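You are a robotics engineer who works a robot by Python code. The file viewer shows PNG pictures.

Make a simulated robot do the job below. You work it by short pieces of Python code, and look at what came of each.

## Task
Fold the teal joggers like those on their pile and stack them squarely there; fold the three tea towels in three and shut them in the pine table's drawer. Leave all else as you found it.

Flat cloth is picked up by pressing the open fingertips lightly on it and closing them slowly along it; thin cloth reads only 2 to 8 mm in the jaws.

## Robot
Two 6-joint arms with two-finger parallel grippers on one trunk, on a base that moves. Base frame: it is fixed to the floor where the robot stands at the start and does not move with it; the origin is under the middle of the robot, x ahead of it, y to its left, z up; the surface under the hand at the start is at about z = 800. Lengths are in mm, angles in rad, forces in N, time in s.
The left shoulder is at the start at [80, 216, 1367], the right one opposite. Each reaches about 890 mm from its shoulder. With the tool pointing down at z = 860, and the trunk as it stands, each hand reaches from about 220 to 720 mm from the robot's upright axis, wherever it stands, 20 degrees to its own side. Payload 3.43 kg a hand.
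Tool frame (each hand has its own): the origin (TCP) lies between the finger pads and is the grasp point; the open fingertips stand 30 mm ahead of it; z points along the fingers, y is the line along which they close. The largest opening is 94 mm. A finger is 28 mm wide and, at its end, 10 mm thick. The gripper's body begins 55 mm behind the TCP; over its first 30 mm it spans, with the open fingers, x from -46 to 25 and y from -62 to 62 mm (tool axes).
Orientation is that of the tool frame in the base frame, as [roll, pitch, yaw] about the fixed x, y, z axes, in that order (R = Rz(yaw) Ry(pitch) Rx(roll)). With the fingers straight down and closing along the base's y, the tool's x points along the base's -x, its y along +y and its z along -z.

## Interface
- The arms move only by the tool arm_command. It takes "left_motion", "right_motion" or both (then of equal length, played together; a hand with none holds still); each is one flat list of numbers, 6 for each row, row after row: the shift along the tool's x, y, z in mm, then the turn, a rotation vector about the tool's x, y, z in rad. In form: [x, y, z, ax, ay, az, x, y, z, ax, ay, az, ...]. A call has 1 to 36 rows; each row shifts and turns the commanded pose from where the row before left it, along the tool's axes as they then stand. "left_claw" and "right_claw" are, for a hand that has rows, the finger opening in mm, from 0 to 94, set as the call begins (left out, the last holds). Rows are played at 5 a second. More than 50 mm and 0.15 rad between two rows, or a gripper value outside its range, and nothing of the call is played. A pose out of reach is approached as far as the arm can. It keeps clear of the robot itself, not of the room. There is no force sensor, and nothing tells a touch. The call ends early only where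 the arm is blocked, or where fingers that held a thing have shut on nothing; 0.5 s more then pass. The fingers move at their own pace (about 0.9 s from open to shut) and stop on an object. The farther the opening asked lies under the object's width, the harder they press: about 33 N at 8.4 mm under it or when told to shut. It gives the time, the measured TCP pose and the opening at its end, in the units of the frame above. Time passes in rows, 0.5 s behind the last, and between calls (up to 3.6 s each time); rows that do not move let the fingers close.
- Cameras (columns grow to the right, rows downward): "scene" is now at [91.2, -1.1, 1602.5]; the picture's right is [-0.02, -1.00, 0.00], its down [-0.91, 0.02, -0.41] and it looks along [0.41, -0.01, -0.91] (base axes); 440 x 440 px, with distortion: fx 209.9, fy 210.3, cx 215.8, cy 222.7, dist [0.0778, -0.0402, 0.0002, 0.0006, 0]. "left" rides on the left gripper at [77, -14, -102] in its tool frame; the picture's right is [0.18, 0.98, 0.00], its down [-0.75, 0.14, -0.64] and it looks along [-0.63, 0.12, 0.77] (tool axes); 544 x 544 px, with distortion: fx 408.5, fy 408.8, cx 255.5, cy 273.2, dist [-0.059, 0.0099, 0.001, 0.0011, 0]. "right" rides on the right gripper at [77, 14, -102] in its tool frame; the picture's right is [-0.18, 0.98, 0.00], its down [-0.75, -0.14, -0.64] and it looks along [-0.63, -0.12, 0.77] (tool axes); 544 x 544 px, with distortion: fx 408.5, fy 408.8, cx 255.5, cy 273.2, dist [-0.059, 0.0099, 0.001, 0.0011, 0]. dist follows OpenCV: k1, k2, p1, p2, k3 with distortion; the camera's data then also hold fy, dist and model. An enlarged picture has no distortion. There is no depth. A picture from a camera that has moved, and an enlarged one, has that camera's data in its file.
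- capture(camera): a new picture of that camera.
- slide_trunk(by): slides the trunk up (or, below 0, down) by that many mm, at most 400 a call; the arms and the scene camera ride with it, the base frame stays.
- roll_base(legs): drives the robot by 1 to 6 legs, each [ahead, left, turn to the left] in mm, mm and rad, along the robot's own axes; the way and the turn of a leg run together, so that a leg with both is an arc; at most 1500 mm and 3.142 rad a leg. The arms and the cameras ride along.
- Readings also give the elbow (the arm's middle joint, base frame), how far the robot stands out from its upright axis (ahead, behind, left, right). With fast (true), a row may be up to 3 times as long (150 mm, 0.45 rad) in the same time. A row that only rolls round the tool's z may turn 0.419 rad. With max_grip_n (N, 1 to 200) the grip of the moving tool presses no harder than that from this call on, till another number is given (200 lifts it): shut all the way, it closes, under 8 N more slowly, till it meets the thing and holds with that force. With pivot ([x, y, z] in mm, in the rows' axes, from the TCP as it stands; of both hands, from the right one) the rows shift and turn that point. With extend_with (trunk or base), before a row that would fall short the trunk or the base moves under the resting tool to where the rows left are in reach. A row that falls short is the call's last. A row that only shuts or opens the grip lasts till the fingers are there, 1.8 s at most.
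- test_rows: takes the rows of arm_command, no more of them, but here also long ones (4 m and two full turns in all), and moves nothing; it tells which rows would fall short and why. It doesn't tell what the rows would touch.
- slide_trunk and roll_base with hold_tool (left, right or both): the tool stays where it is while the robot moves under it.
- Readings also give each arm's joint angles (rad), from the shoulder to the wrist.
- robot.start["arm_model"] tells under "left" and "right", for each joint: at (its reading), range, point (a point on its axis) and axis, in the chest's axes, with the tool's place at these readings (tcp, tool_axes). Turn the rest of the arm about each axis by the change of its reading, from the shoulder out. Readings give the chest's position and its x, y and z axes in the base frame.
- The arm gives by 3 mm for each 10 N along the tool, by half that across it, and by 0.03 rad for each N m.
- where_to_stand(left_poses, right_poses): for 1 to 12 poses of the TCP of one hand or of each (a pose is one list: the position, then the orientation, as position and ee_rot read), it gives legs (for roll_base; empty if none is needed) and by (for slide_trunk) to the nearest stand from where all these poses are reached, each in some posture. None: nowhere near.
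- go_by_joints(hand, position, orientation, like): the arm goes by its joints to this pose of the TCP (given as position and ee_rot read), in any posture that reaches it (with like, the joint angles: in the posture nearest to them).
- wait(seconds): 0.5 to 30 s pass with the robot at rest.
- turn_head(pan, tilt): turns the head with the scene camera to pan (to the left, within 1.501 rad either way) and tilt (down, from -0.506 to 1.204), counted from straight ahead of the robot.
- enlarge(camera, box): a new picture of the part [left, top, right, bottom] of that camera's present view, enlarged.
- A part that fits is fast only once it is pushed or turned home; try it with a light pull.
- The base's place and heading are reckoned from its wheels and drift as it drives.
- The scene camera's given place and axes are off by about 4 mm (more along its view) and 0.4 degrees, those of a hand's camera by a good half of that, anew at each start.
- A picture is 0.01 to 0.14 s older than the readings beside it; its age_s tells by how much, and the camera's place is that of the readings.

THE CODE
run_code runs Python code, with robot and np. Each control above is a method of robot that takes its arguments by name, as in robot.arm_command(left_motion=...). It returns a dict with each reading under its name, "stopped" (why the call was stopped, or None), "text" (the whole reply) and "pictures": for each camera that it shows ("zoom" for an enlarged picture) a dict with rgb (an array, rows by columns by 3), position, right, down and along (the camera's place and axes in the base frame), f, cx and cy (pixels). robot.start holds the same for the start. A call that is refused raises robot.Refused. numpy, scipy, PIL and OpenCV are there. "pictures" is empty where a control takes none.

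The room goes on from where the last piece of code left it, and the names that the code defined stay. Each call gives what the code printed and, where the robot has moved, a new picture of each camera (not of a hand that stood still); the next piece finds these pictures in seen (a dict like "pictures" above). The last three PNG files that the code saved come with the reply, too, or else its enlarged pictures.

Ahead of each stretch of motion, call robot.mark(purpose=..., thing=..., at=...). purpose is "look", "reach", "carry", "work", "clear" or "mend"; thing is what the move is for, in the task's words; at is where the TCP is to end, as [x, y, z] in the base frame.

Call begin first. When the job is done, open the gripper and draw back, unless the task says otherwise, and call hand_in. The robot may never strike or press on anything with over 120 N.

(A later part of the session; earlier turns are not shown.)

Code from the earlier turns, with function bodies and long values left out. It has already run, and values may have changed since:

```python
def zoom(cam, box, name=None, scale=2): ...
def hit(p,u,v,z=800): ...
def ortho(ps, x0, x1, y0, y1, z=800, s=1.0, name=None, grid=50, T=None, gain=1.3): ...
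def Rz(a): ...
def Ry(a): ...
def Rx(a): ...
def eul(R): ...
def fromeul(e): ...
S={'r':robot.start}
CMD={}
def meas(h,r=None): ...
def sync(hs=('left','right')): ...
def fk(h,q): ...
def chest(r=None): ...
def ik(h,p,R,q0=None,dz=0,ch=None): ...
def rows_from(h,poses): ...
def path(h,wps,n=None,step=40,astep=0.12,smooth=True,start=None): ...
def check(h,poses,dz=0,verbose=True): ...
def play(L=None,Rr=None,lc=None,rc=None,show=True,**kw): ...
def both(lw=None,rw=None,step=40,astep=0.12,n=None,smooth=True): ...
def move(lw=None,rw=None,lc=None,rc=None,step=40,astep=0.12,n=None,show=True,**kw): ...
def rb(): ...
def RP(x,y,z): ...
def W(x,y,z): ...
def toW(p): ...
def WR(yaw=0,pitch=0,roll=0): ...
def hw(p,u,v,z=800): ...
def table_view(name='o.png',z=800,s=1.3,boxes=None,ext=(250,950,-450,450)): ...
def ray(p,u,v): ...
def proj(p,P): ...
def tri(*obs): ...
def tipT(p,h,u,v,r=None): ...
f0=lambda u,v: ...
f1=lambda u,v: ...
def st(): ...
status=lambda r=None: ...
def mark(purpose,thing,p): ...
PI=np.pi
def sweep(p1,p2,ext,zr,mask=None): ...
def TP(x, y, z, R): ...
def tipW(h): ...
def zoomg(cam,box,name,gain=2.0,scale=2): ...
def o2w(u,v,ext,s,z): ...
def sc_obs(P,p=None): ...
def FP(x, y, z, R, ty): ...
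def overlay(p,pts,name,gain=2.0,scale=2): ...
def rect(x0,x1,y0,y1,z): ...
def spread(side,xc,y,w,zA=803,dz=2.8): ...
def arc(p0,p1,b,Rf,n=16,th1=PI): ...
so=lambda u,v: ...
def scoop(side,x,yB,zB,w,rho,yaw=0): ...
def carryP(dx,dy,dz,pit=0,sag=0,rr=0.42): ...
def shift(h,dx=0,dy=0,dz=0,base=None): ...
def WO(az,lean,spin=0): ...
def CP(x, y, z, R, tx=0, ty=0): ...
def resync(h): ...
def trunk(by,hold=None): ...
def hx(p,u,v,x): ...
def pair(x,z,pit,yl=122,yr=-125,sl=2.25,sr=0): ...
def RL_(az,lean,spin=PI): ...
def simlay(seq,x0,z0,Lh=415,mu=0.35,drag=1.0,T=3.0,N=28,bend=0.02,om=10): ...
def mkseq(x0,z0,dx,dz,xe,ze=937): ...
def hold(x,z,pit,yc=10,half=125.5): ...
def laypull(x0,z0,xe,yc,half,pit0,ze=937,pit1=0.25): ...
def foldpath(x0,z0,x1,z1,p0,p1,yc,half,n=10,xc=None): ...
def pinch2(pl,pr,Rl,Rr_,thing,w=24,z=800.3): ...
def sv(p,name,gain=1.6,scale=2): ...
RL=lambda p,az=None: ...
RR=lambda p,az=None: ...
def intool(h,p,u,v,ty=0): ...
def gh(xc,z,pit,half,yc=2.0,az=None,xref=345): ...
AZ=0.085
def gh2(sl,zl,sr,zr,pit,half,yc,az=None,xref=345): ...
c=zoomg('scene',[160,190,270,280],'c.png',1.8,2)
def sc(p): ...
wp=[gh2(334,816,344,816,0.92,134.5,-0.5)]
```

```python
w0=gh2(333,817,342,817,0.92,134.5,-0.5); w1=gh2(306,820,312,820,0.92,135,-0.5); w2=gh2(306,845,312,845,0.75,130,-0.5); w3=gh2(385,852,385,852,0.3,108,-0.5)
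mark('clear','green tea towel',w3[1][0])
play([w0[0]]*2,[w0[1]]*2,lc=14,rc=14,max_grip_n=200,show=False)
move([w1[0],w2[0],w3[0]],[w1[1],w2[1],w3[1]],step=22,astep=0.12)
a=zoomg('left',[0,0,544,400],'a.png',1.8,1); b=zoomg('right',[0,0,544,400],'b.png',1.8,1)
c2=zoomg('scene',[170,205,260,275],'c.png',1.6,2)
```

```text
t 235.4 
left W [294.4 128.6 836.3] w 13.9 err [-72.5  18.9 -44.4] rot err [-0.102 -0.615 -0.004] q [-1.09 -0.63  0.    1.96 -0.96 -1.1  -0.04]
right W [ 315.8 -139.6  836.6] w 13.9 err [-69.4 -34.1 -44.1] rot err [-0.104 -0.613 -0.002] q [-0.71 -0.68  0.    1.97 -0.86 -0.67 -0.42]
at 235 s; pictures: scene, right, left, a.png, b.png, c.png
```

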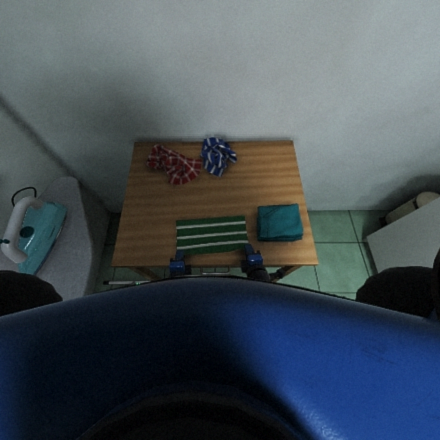

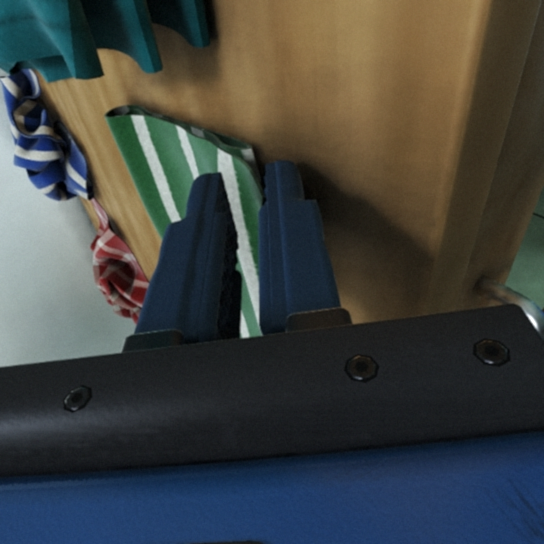

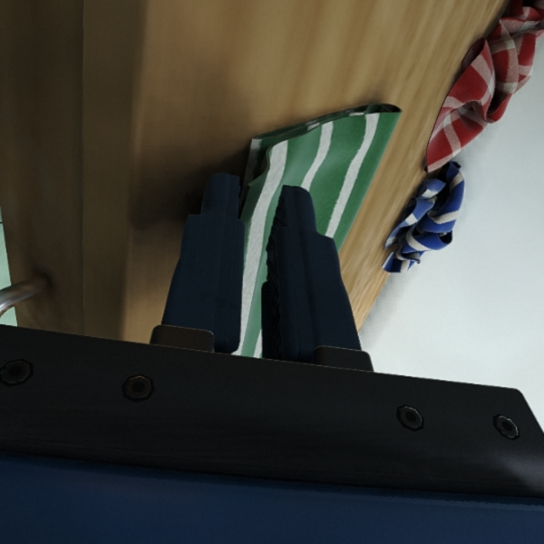

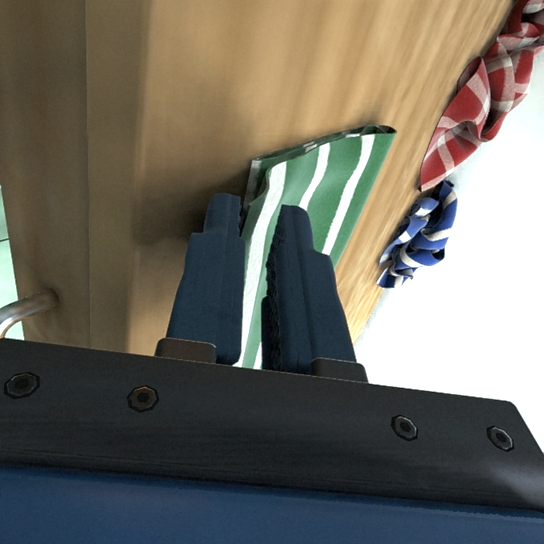

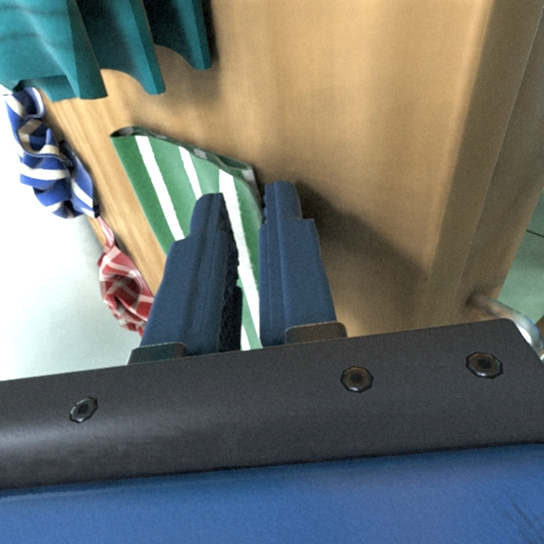

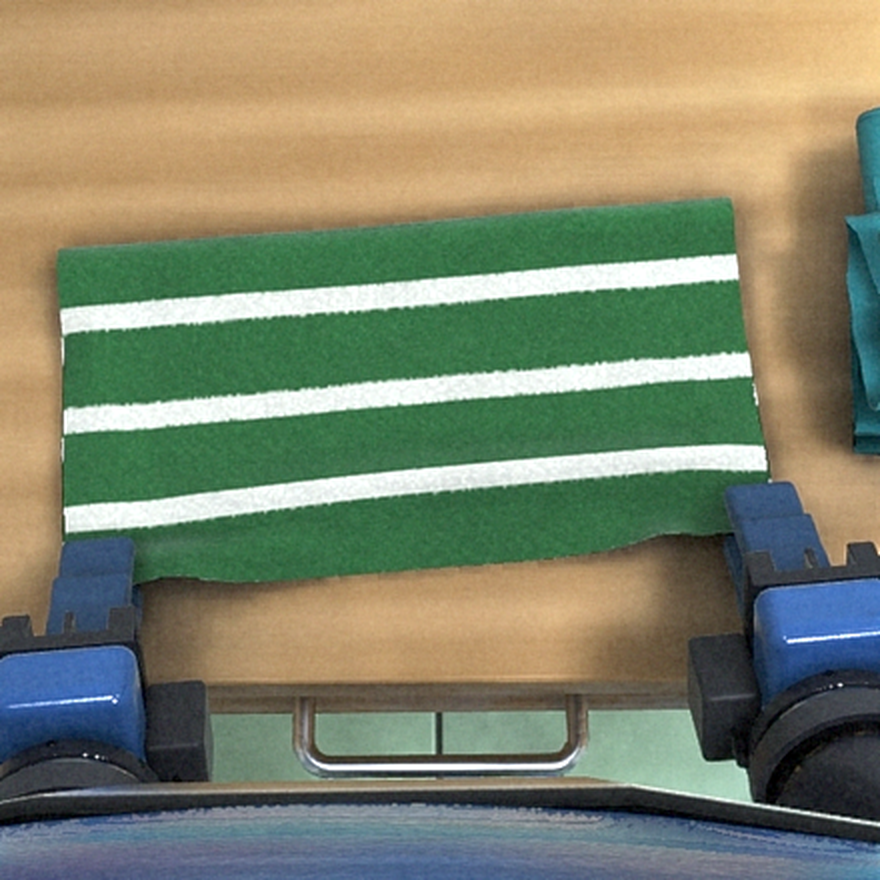

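```python
print(S['r']['text'])
for h in ('left','right'): resync(h)
print(tipW('left'),tipW('right'))
```

```text
time: 235.4
left_position: [337.3, 127.2, 836.3]
left_ee_rot: [2.218, -0.005, 1.398]
left_grip_width: 13.9
left_joint angles: [-1.086, -0.634, 0.0, 1.955, -0.965, -1.101, -0.044]
left_elbow: [107.0, 445.0, 1074.0]
left hand out of reach, approached as far as the arm can: row 1 (row 1: the arm would meet the robot's body; short by 11.0 mm and 0.0 rad)
right_position: [290.4, -137.7, 836.6]
right_ee_rot: [-2.22, 0.002, -1.742]
right_grip_width: 13.9
right_joint angles: [-0.709, -0.681, 0.0, 1.974, -0.855, -0.668, -0.421]
right_elbow: [-135.0, -240.0, 1083.0]
left joints allow a turn about the tool's z of: [2.967, -2.967]
right joints allow a turn about the tool's z of: [3.316, -2.443]
trunk travel left (down, up): [-720.0, 120.0]
robot x, y, heading: [17.2, 76.7, -0.255]
stands out: [350.0, 360.0, 460.0, 420.0]
chest position: [18.9, 76.0, 1388.2]
chest axes: [[0.969, -0.2472, 0.0001], [0.2472, 0.969, 0.0004], [-0.0002, -0.0003, 1.0]]
head pan, tilt: [-0.017, 1.15]
[318.2 130.7 818.2] [ 339.6 -137.5  818.5]
at 235 s; pictures: none, as the robot has not moved
```

```python
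def pretest(L,Q,**kw):
    a={}
    if L: a['left_motion']=rows_from('left',L[:36])
    if Q: a['right_motion']=rows_from('right',Q[:36])
    return robot.test_rows(**a)['text']
_play0=play
def play(L=None,Rr=None,lc=None,rc=None,show=True,test=True,**kw):
    n=max(len(L or []),len(Rr or []))
    if L is not None: L=list(L)+[L[-1] if L else CMD['left']]*(n-len(L))
    if Rr is not None: Rr=list(Rr)+[Rr[-1] if Rr else CMD['right']]*(n-len(Rr))
    if test:
        t=pretest(L,Rr)
        if 'short by' in t: print(t); raise RuntimeError('pretest')
    r=_play0(L,Rr,lc,rc,False,**kw)
    if 'out of reach' in r['text']:
        print([l for l in r['text'].split('\n') if 'out of reach' in l]); 
        for h in ('left','right'): resync(h)
        st(); raise RuntimeError('short')
    if show: st()
    return r
w1=gh2(309,820,311,820,0.68,135,-0.5); w2=gh2(309,845,313,845,0.5,130,-0.5); w3=gh2(385,850,385,850,0.15,108,-0.5)
L,Q=both([w1[0],w2[0],w3[0]],[w1[1],w2[1],w3[1]],22,0.12)
print(pretest(L,Q))
```

```text
every row is in reach
at 235 s; pictures: scene
```

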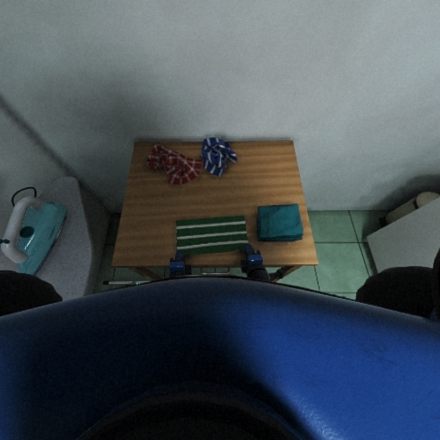

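```python
mark('clear','green tea towel',w3[1][0])
play(L,Q)
a=zoomg('left',[0,0,544,400],'a.png',1.8,2); b=zoomg('right',[0,0,544,400],'b.png',1.8,2)
c2=zoomg('scene',[170,205,260,275],'c.png',1.6,2)
```

```text
t 238.0 
left W [371.5 110.1 880.4] w 13.9 err [ 0.3 -0.   0.7] rot err [-0.004  0.002  0.002] q [-0.39 -0.18  0.    2.05 -0.06 -1.74 -1.11]
right W [ 388.4 -105.7  880.9] w 13.9 err [-1.1 -0.6  1.2] rot err [0.    0.001 0.003] q [-0.36 -0.14  0.    2.02 -0.04 -1.73 -1.3 ]
at 238 s; pictures: scene, right, left, a.png, b.png, c.png
```

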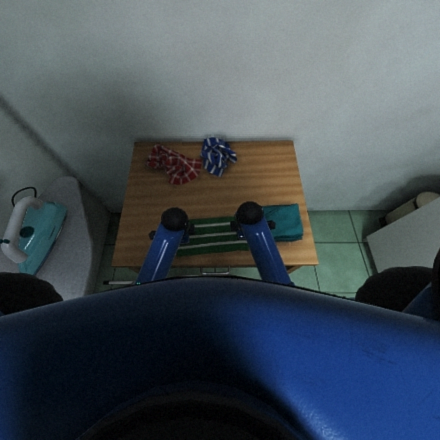

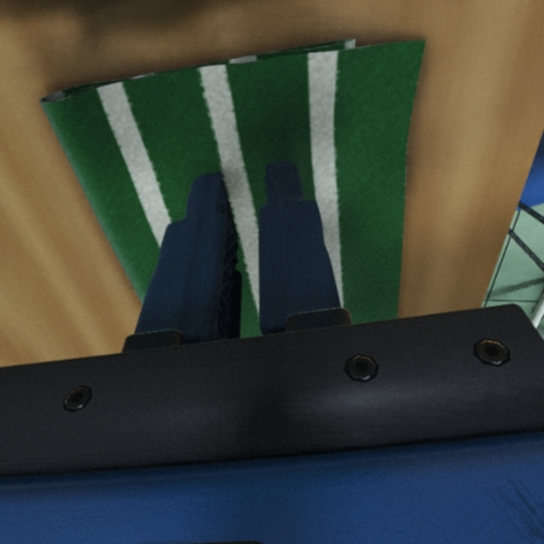

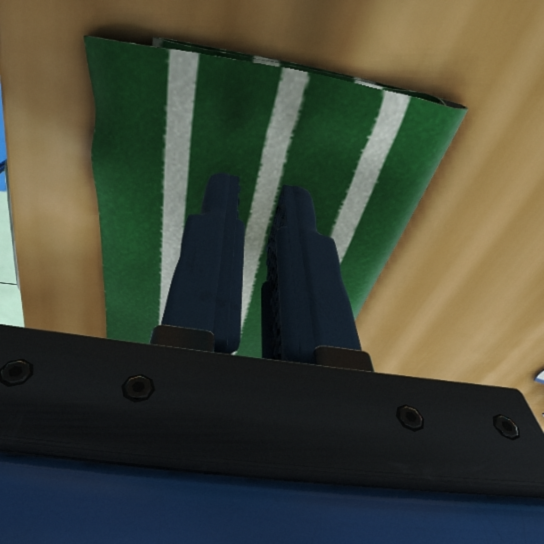

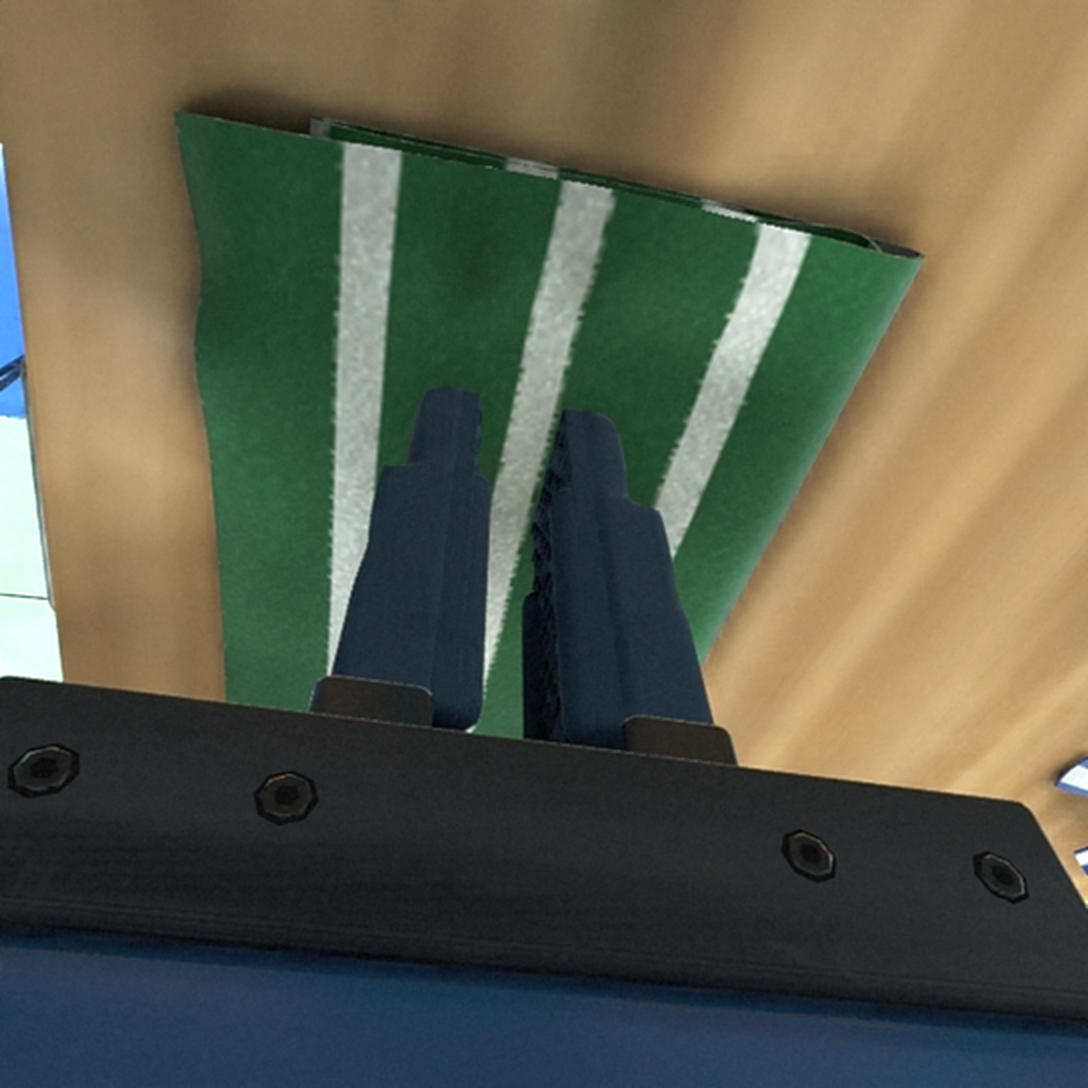

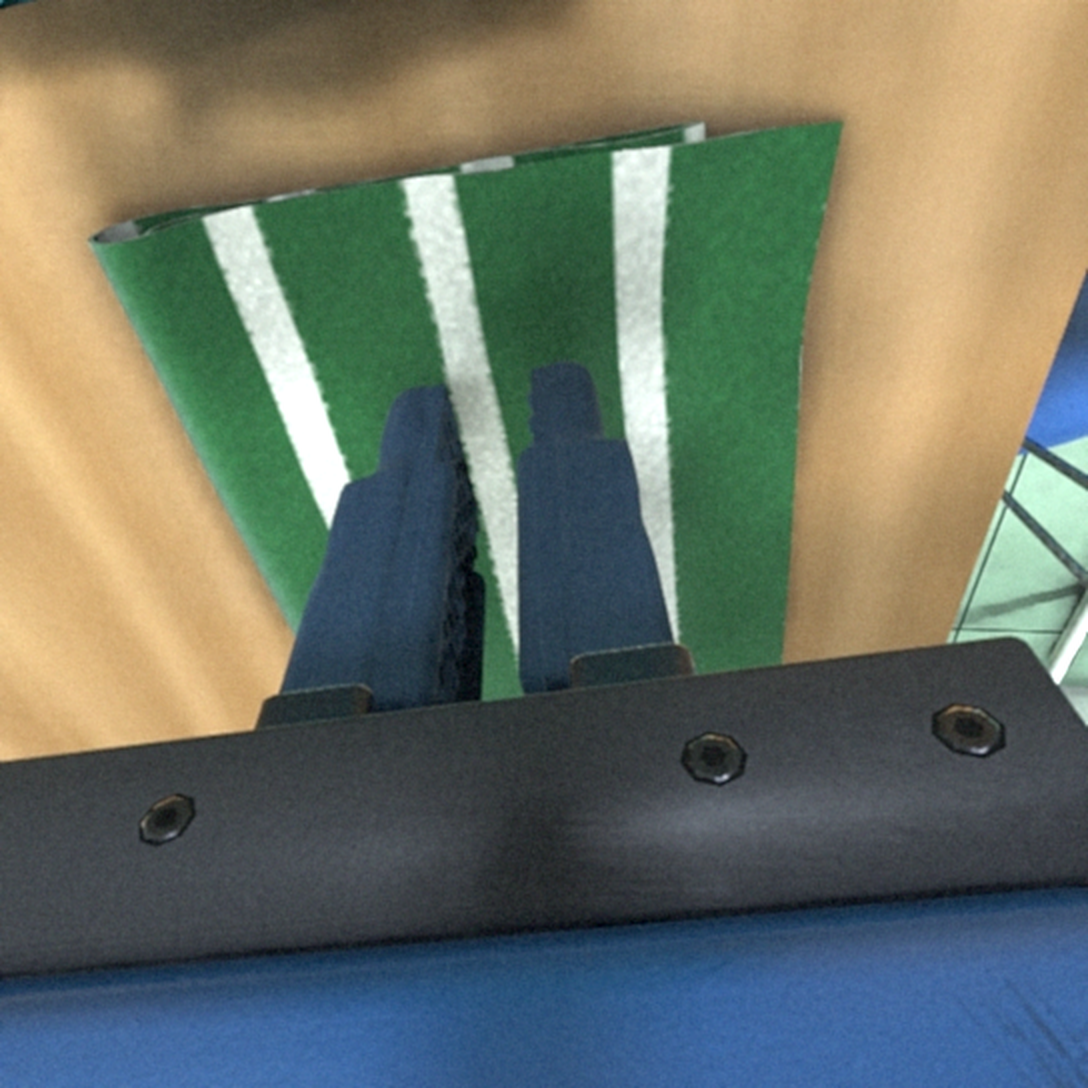

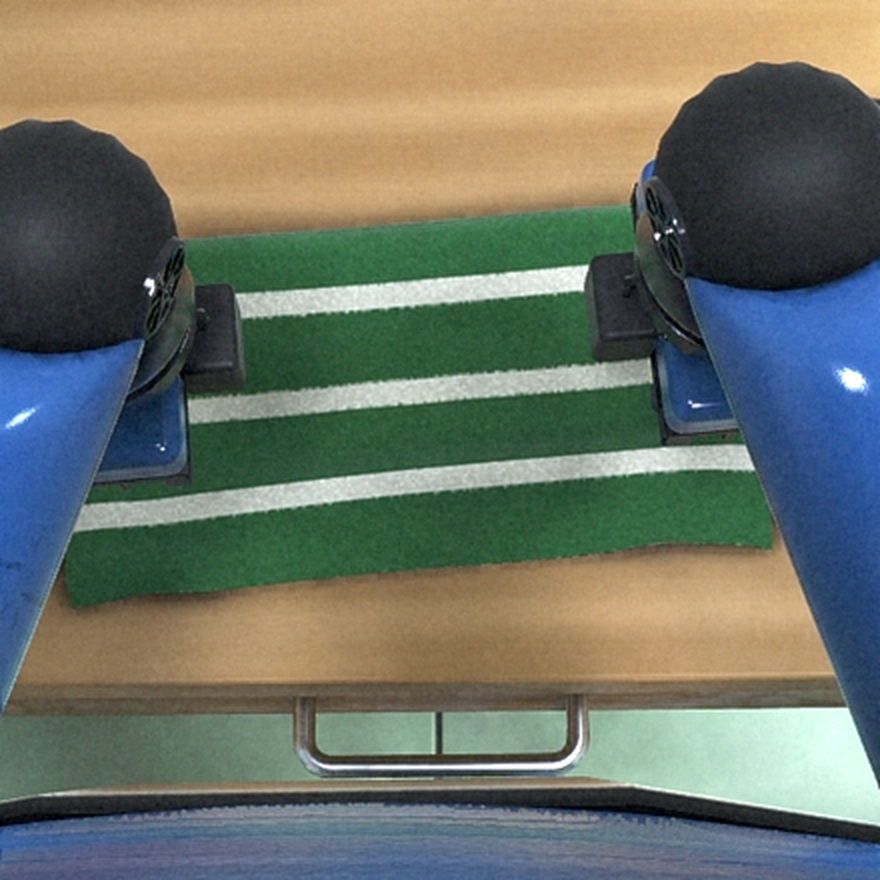

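```python
for nm,p,u,v,z_ in [('hemL',a,177,112,804),('F1L',a,312,118,802),('F2L',a,922,256,805),('innerL',a,880,246,804),('s3',a,373,147,806),('s2',a,587,184,806),('s1',a,787,230,806),('is1',a,532,168,803),('is2',a,730,212,803),
  ('hemR',b,842,122,803),('F1R',b,705,123,802),('F2R',b,89,239,805),('s3',b,642,148,806),('s2',b,428,177,806),('s1',b,229,211,806)]:
    q=hw(p,u/2,v/2,z_); print(nm,q,sc(q+[0,5,0]))
e1=zoomg('left',[70,20,290,130],'a.png',2.0,2); e2=zoomg('left',[270,40,490,150],'b.png',2.0,2)
```

```text
hemL [307.3 143.5 804. ] 319.6
F1L [331.3 148.2 802. ] 343.9
F2L [472.5 154.7 805. ] 485.2
innerL [461.2 154.1 804. ] 473.9
s3 [343.3 146.9 806. ] 355.8
s2 [387.4 150.6 806. ] 400.0
s1 [435.5 152.5 806. ] 448.1
is1 [375.8 150.2 803. ] 388.4
is2 [422.  152.3 803. ] 434.7
hemR [ 330.7 -148.5  803. ] 318.1
F1R [ 356.3 -149.9  802. ] 343.5
F2R [ 497.8 -136.   805. ] 485.7
s3 [ 368.4 -147.1  806. ] 355.8
s2 [ 412.8 -144.5  806. ] 400.3
s1 [ 459.7 -140.4  806. ] 447.4
at 238 s; pictures: a.png, b.png
```

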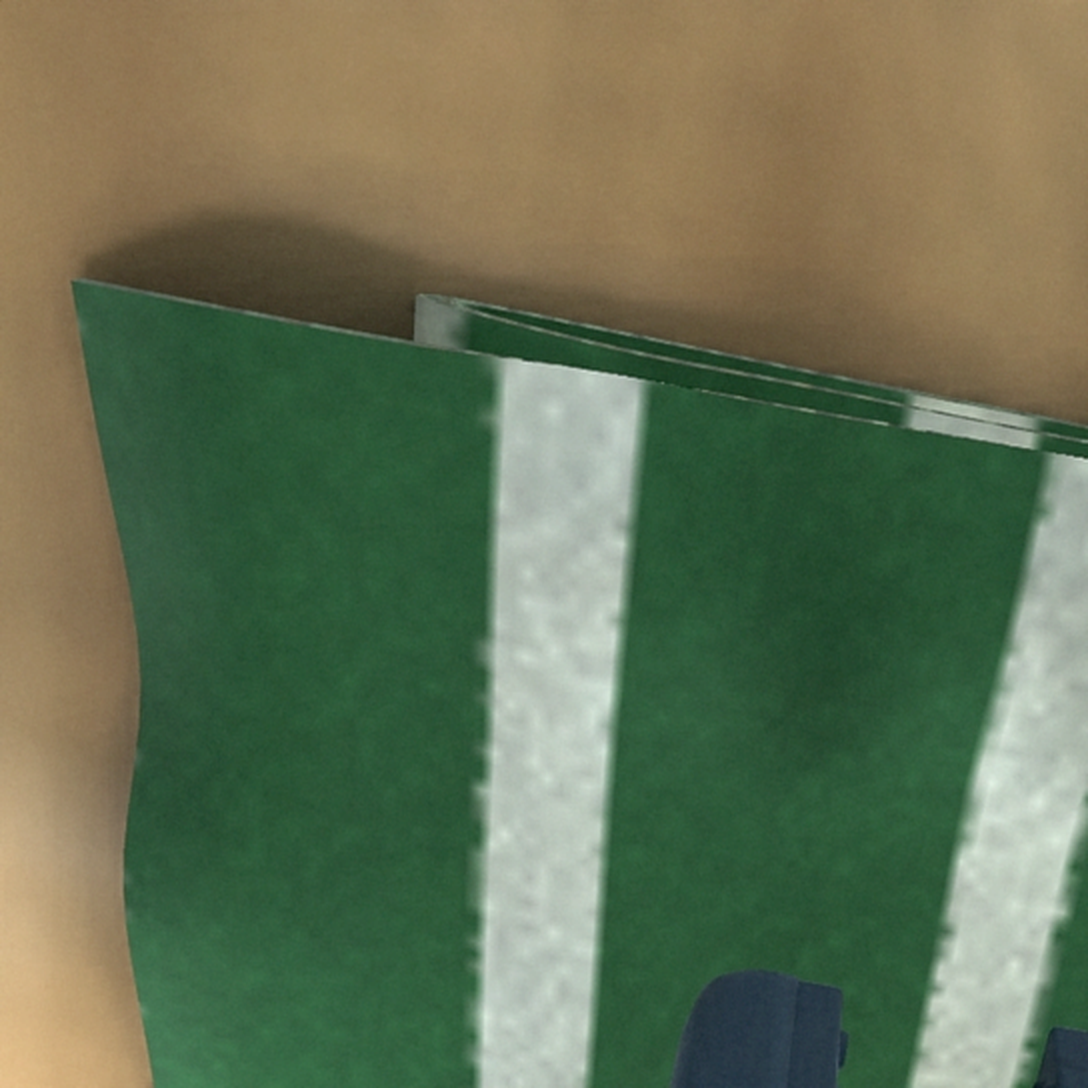

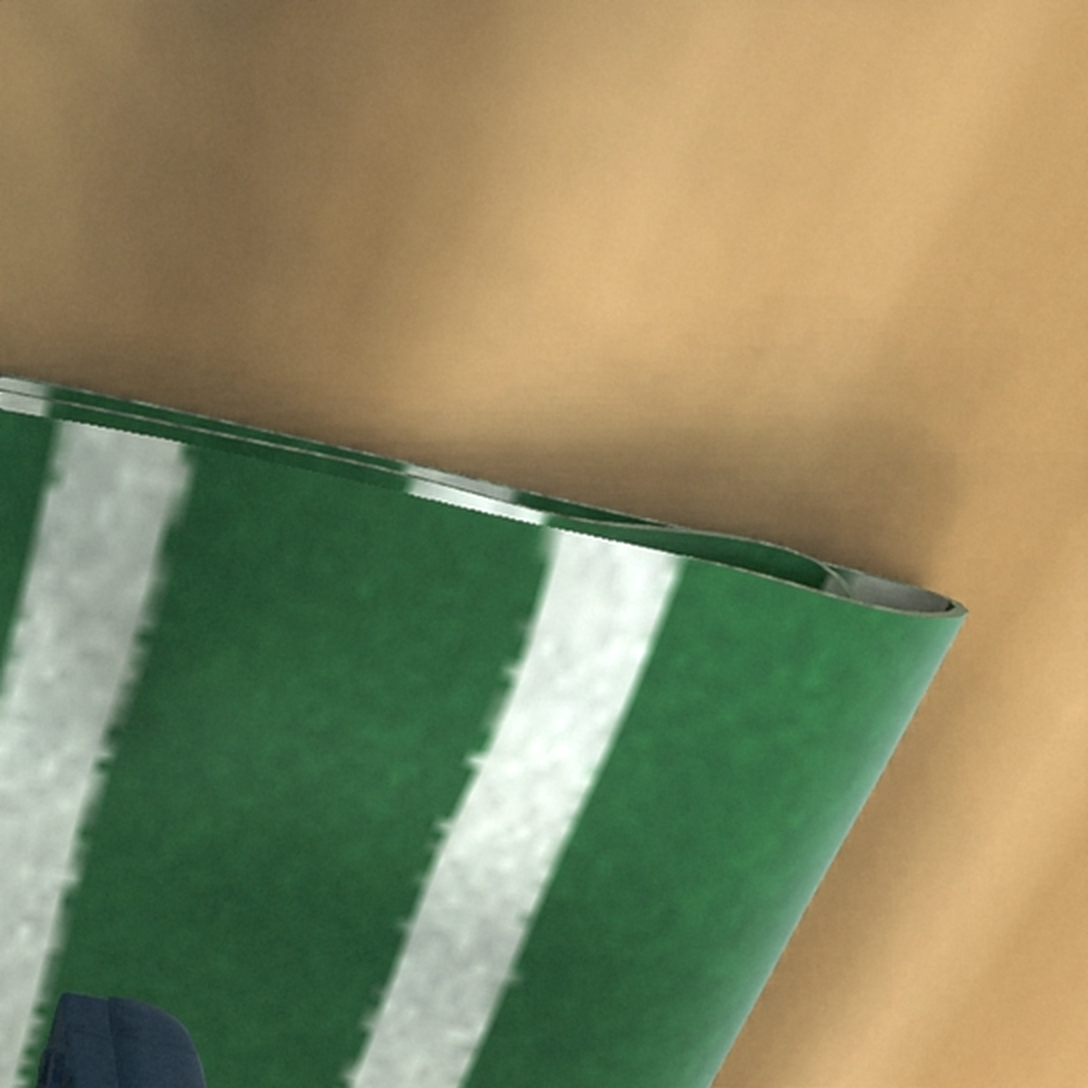

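```python
w1=gh(410,815,0,100,0); w2=gh(410,802,0,100,0)
mark('reach','green tea towel',w2[1][0])
move([w1[0],w2[0]],[w1[1],w2[1]],lc=70,rc=70,step=12,max_grip_n=200)
w3=gh(359,802,0,100,0,az=0)
mark('carry','green tea towel',w3[1][0])
move([w3[0]],[w3[1]],step=14)
a=zoomg('left',[0,0,544,400],'a.png',1.8,1); b=zoomg('right',[0,0,544,400],'b.png',1.8,1)
for dz in (0,-60,-120,-180,-240):
    out=[]
    for x in range(600,860,10):
        q,e,_=ik('right',*TP(x,-125,800,WR(PI/2,0)),None,dz)
        if e>1.5: break
    print(dz,x-10)
```

```text
t 239.7 
left W [401.5 104.9 833.4] w 70.4 err [ 0.3 -0.3  1.4] rot err [-0.002  0.001  0.002] q [-0.33 -0.04  0.    1.77  0.   -1.73 -1.16]
right W [418.  -94.9 833.2] w 70.0 err [-0.3 -0.8  1.2] rot err [-0.    -0.     0.003] q [-0.34  0.01  0.    1.72  0.   -1.72 -1.31]
t 241.4 
left W [359.7  99.2 833.5] w 70.4 err [ 0.7 -0.8  1.5] rot err [-0.004 -0.003  0.002] q [-0.39 -0.14  0.    1.88  0.   -1.73 -1.18]
right W [ 359.  -101.3  833.4] w 70.0 err [-0.  -1.3  1.4] rot err [-0.    -0.     0.002] q [-0.39 -0.15  0.    1.88  0.   -1.73 -1.18]
0 660
-60 690
-120 710
-180 590
-240 590
at 241 s; pictures: scene, right, left, a.png, b.png
```

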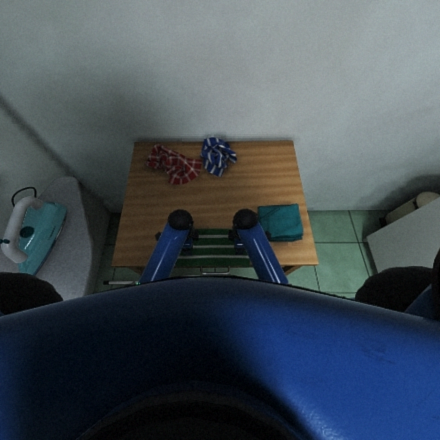

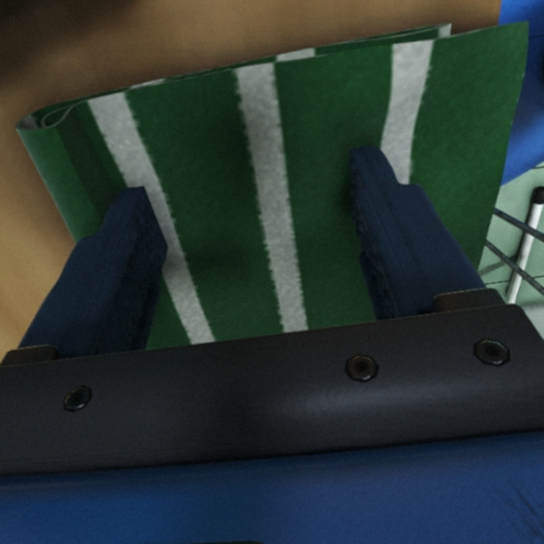

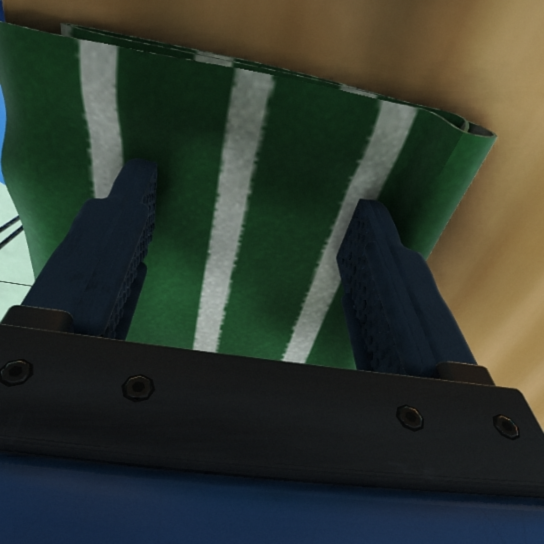

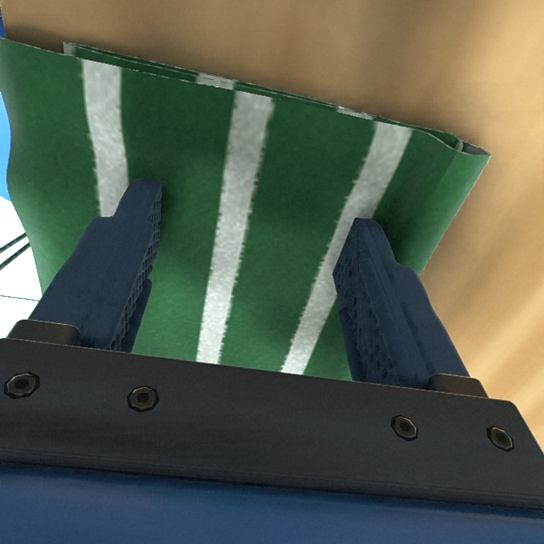

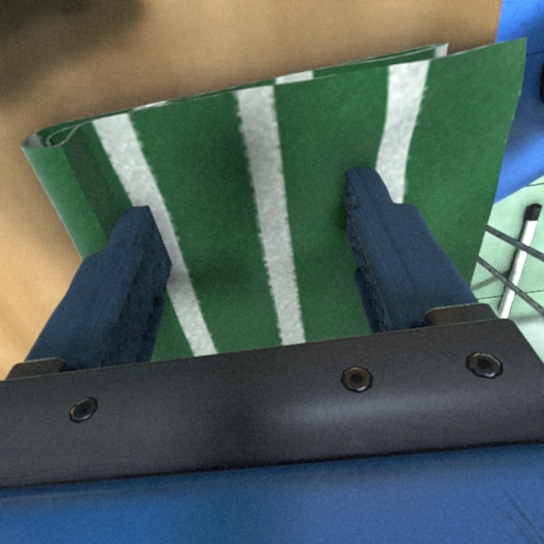

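```python
r1=zoomg('scene',[142,132,206,196],'a.png',1.9,2); b1=zoomg('scene',[192,130,244,182],'b.png',1.9,2)
print(S['r']['text'])
```

```text
time: 241.4
left_position: [393.1, 82.3, 833.5]
left_ee_rot: [3.138, 0.003, 1.318]
left_grip_width: 70.4
left_joint angles: [-0.394, -0.145, 0.0, 1.876, 0.002, -1.726, -1.178]
left_elbow: [137.0, 275.0, 1024.0]
right_position: [341.8, -111.6, 833.4]
right_ee_rot: [3.142, 0.0, -1.824]
right_grip_width: 70.0
right_joint angles: [-0.386, -0.152, 0.0, 1.883, 0.0, -1.731, -1.182]
right_elbow: [25.0, -155.0, 1025.0]
left joints allow a turn about the tool's z of: [1.745, -4.189]
right joints allow a turn about the tool's z of: [4.189, -1.745]
trunk travel left (down, up): [-720.0, 120.0]
robot x, y, heading: [17.2, 76.7, -0.255]
stands out: [410.0, 360.0, 350.0, 360.0]
chest position: [19.0, 76.3, 1388.2]
chest axes: [[0.969, -0.2472, 0.0001], [0.2472, 0.969, 0.0], [-0.0001, 0.0, 1.0]]
head pan, tilt: [-0.017, 1.15]
at 241 s; pictures: a.png, b.png
```

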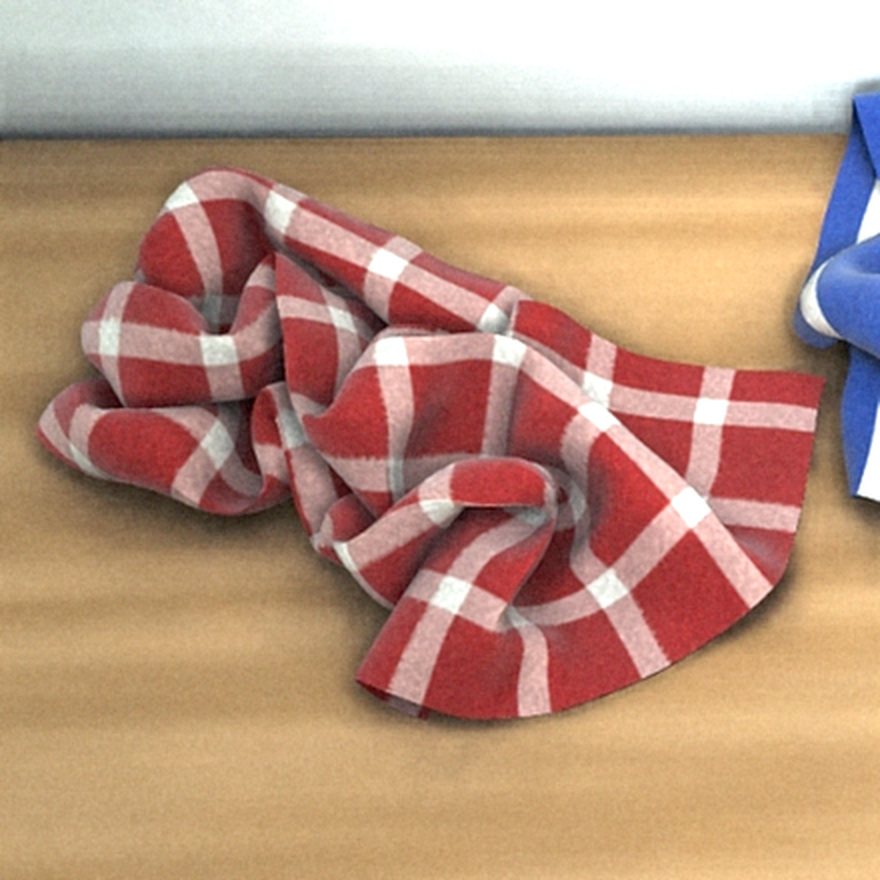

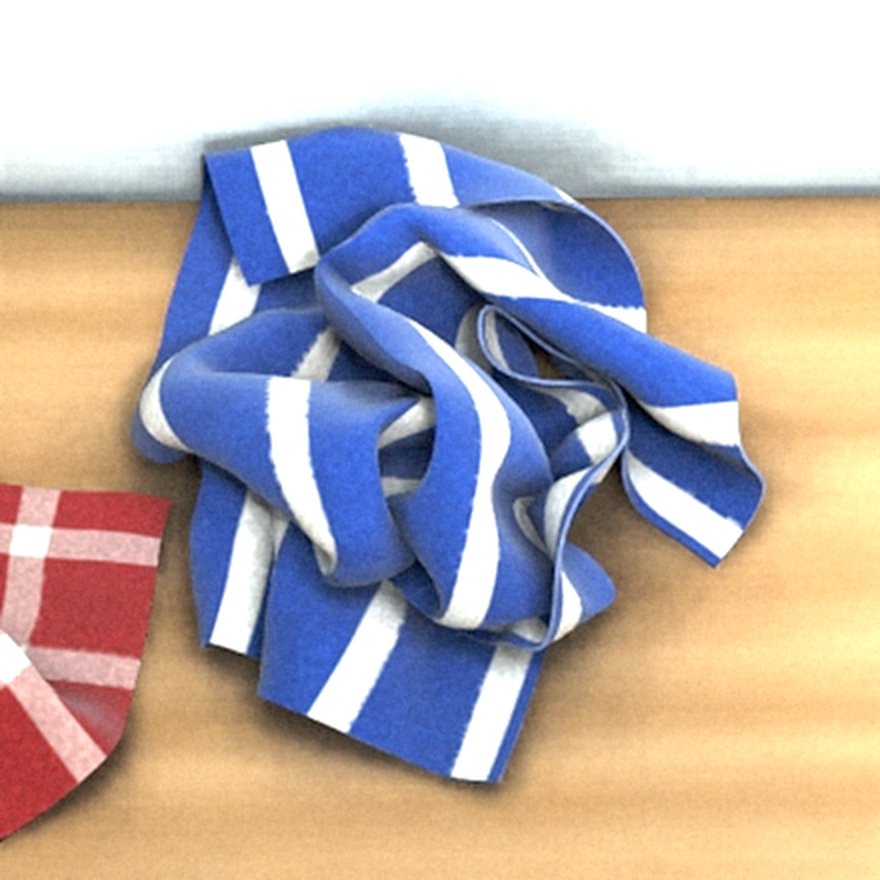

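```python
for nm,u,v,z_ in [('A',826,376,802),('s1',817,420,802),('s2',797,518,802),('t1',718,369,802),('x11',712,412,802),('x12',597,390,803),('t2',603,338,803),('s3',762,595,815),('s4',655,668,815),('s5',535,715,812),('s6',408,705,810),('fold',358,682,806),('under',427,718,802)]:
    print(nm,hw(r1,u/2,v/2,z_))
for nm,u,v,z_ in [('B1',500,783,803),('B1e',545,655,803),('B1l',258,695,803),('B2',718,567,803),('B2e',630,495,803),('B2l',763,490,806),('C',247,283,835)]:
    print(nm,hw(b1,u/2,v/2,z_))
r2=zoomg('scene',[163,168,193,190],'a.png',2.2,2)
```

```text
A [797.   57.6 802. ]
s1 [777.4  60.5 802. ]
s2 [734.7  66.8 802. ]
t1 [800.6  96.2 802. ]
x11 [781.4  97.8 802. ]
x12 [790.8 138.8 803. ]
t2 [814.3 137.8 803. ]
s3 [692.6  76.9 815. ]
s4 [663.3 111.9 815. ]
s5 [647.1 151.5 812. ]
s6 [653.  194.5 810. ]
fold [665.2 213.  806. ]
under [653.2 189.7 802. ]
B1 [694.6 -35.6 803. ]
B1e [738.6 -49.4 803. ]
B1l [725.5  32.2 803. ]
B2 [ 769.3 -100.1  803. ]
B2e [795.8 -75.7 803. ]
B2l [ 794.6 -114.1  806. ]
C [846.9  34.8 835. ]
at 241 s; pictures: a.png
```

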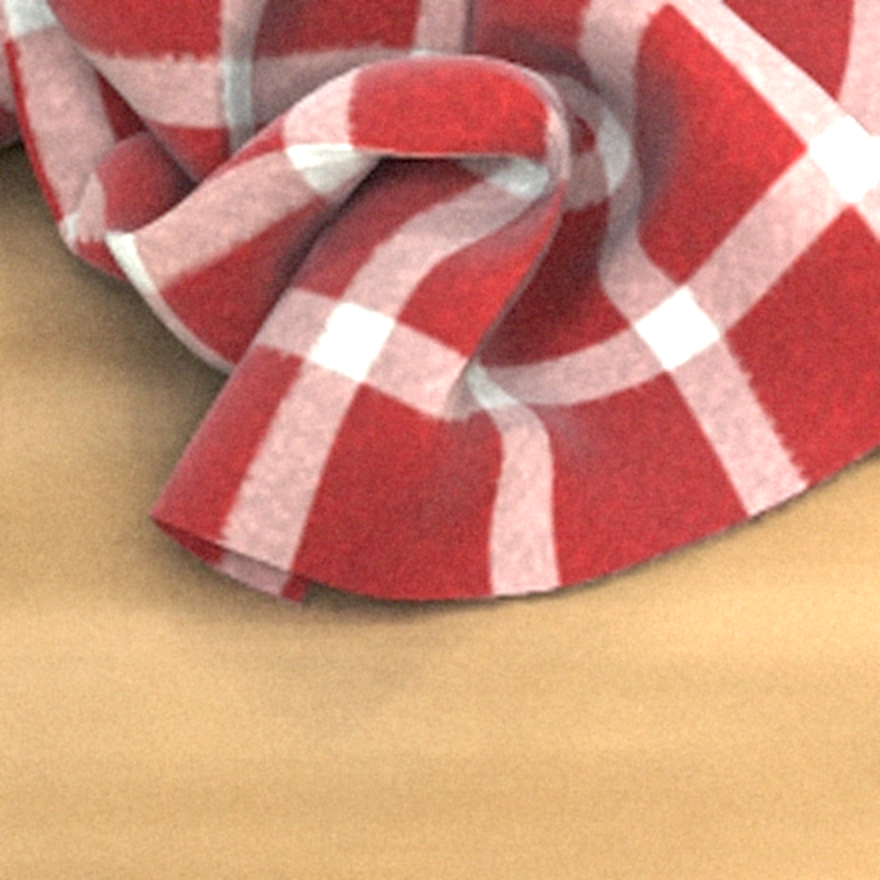

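```python
mark('clear','green tea towel',W(400,-150,900))
move([TP(359,100,822,RL(0,0)),TP(395,140,865,RL(0.15,0))],[TP(359,-100,822,RR(0,0)),TP(395,-130,865,RR(0.15,0))],step=22)
a=zoomg('left',[0,0,544,400],'a.png',1.8,2); b=zoomg('right',[0,0,544,400],'b.png',1.8,2)
c2=zoomg('scene',[170,205,260,285],'c.png',1.6,2)
```

```text
t 242.8 
left W [391.4 139.9 894.8] w 70.4 err [ 0.8 -0.1  0.1] rot err [-0.004  0.005  0.002] q [-0.26 -0.15  0.    2.07 -0.03 -1.77 -1.32]
right W [ 390.7 -131.   895.4] w 70.0 err [ 0.2 -1.   0.7] rot err [-0.002  0.004  0.002] q [-0.29 -0.15  0.    2.07 -0.05 -1.78 -1.29]
at 243 s; pictures: scene, right, left, a.png, b.png, c.png
```

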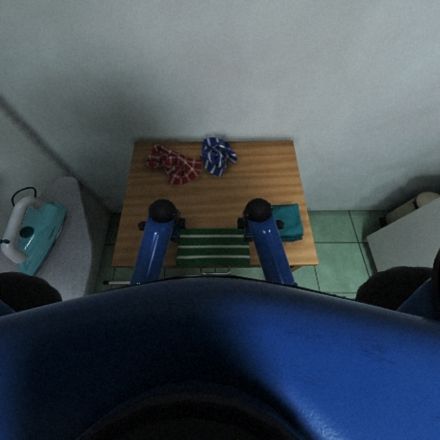

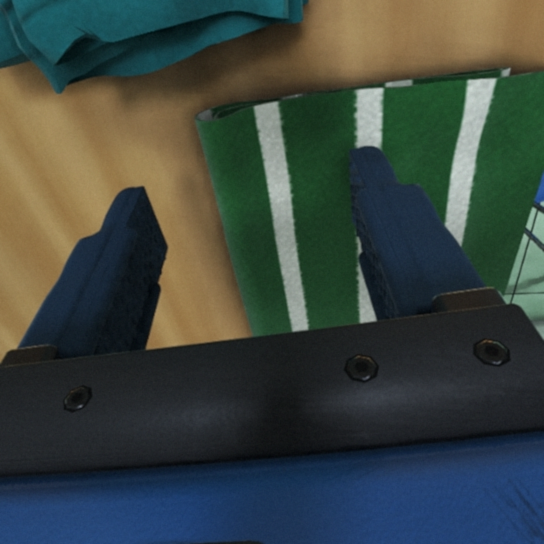

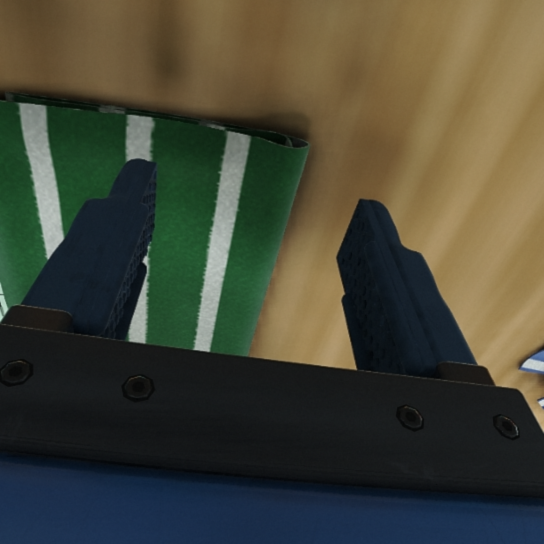

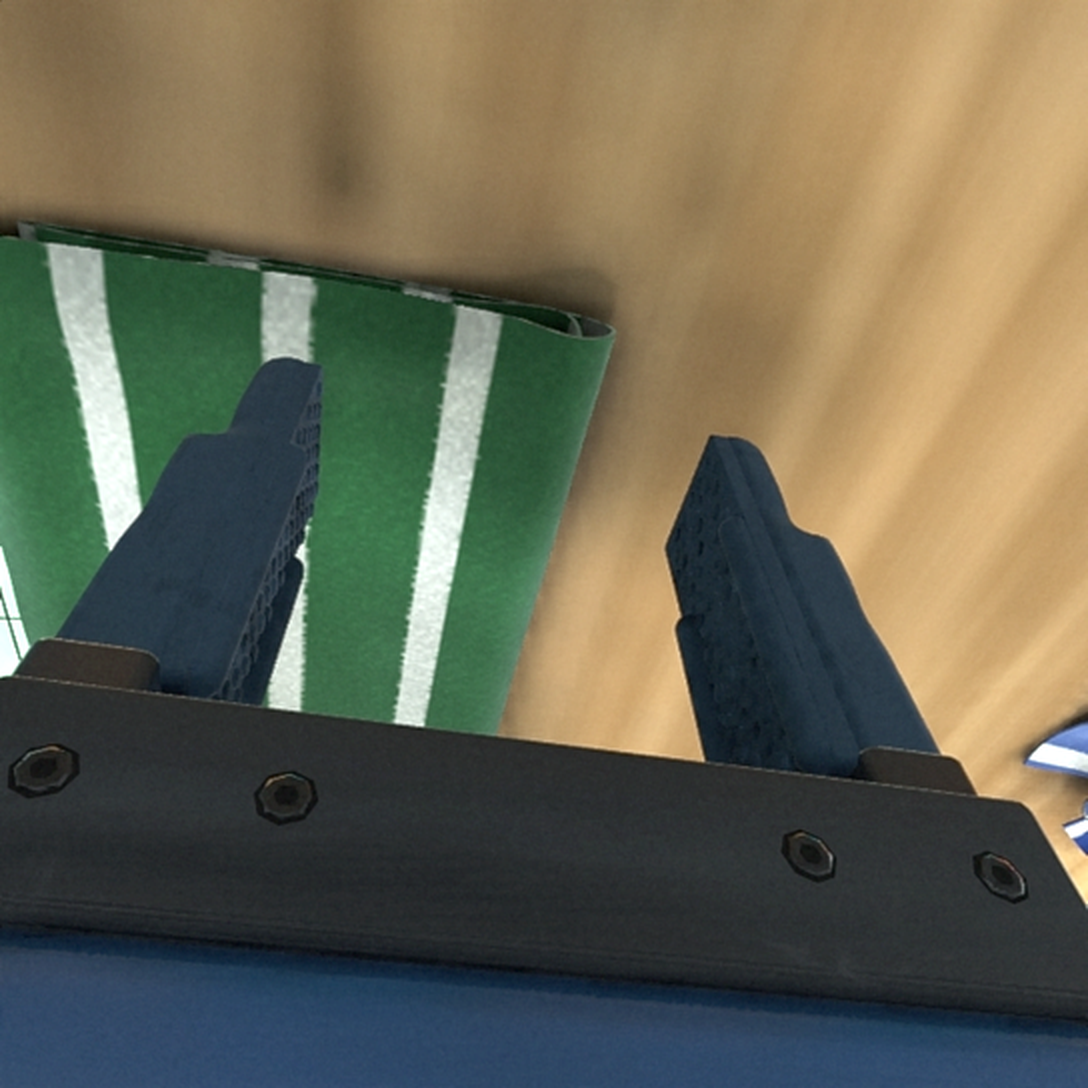

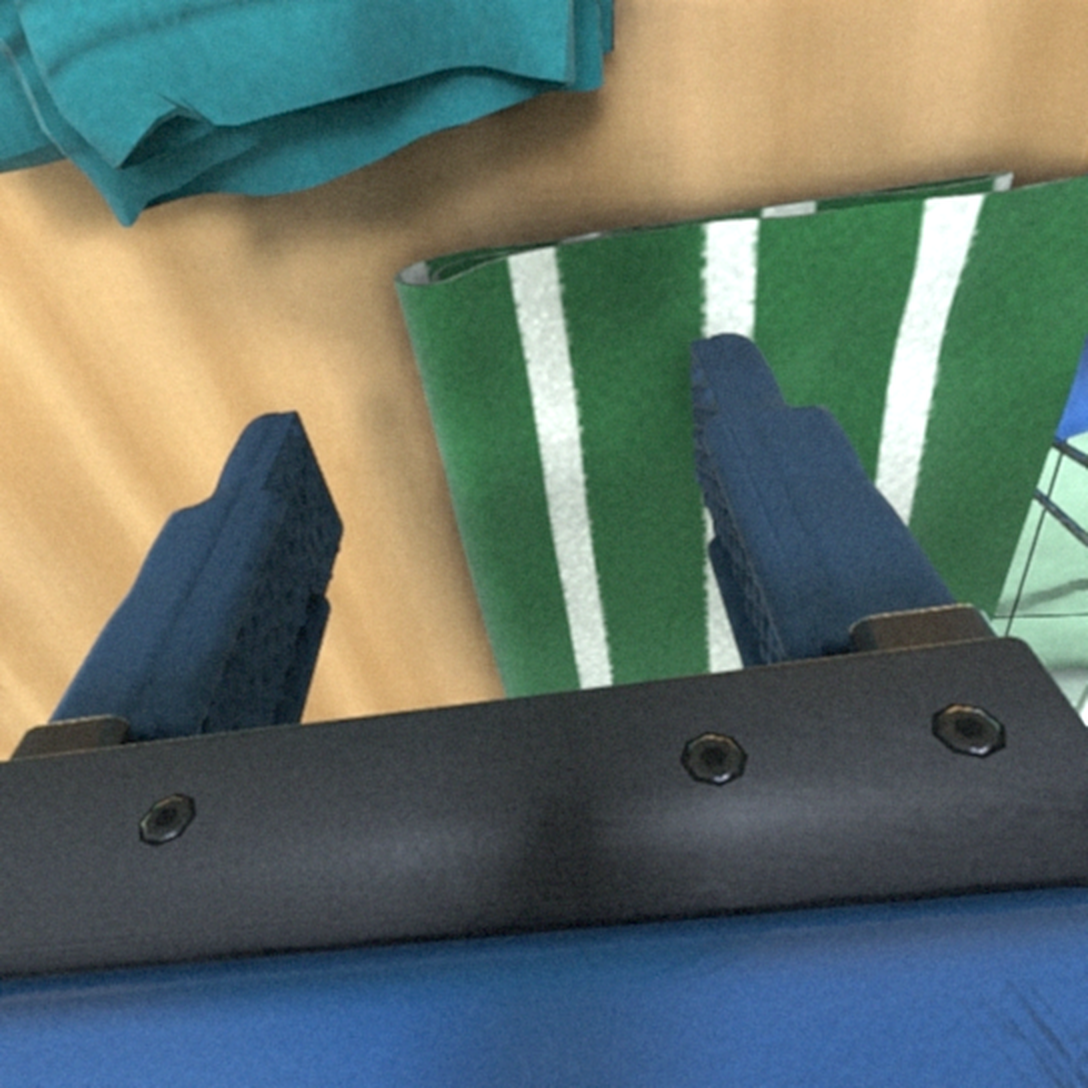

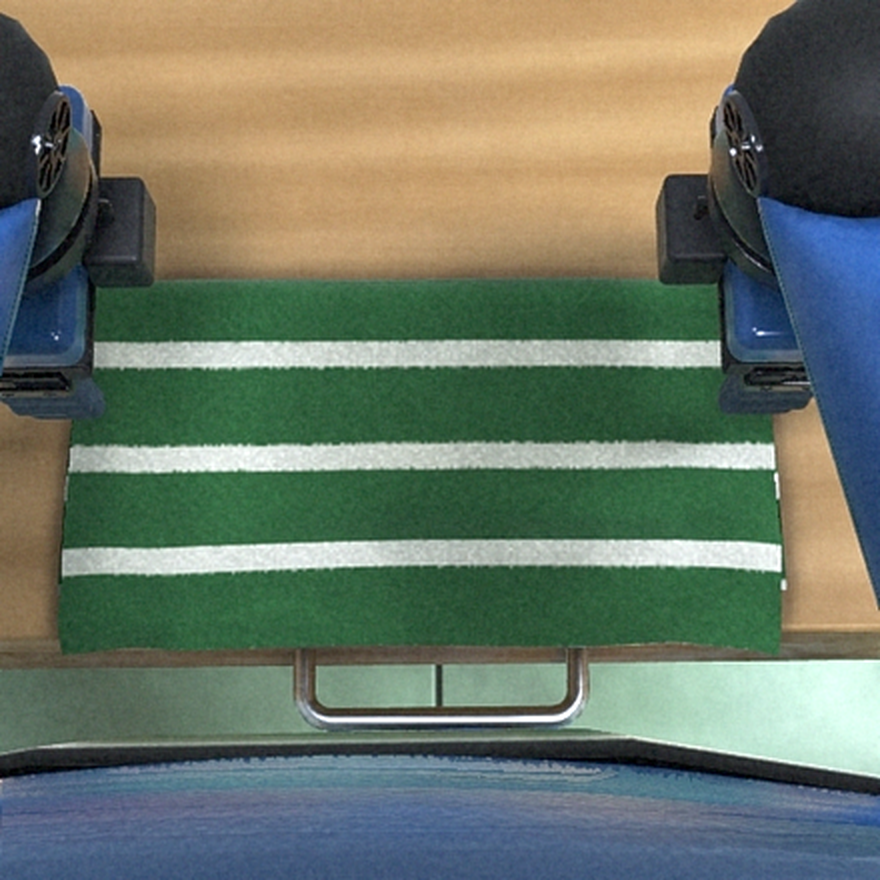

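```python
for dz in (-90,-120,-150):
    for h,(x,y,az) in (('right',(786,-98,0.74)),('left',(714,-38,-0.3))):
        for lean in np.arange(0,0.8,0.05):
            q,e,pts=ik(h,*TP(x,y,800,WO(az,lean,0)),None,dz)
            if e<0.5 and q[3]>0.45: print(dz,h,round(lean,2),q.round(2)); break
```

```text
-90 right 0.65 [-0.03  0.85  0.    0.51  0.52 -0.91 -0.93]
-90 left 0.3 [-0.39  0.88  0.    0.57 -0.03 -1.16  0.1 ]
-120 right 0.5 [-0.06  0.93  0.    0.51  0.35 -1.07 -0.78]
-120 left 0.25 [-0.39  0.92  0.    0.61 -0.02 -1.28  0.09]
-150 right 0.4 [-0.08  1.01  0.    0.49  0.26 -1.19 -0.71]
-150 left 0.2 [-0.39  0.97  0.    0.61 -0.02 -1.38  0.09]
at 243 s; pictures: none, as the robot has not moved
```

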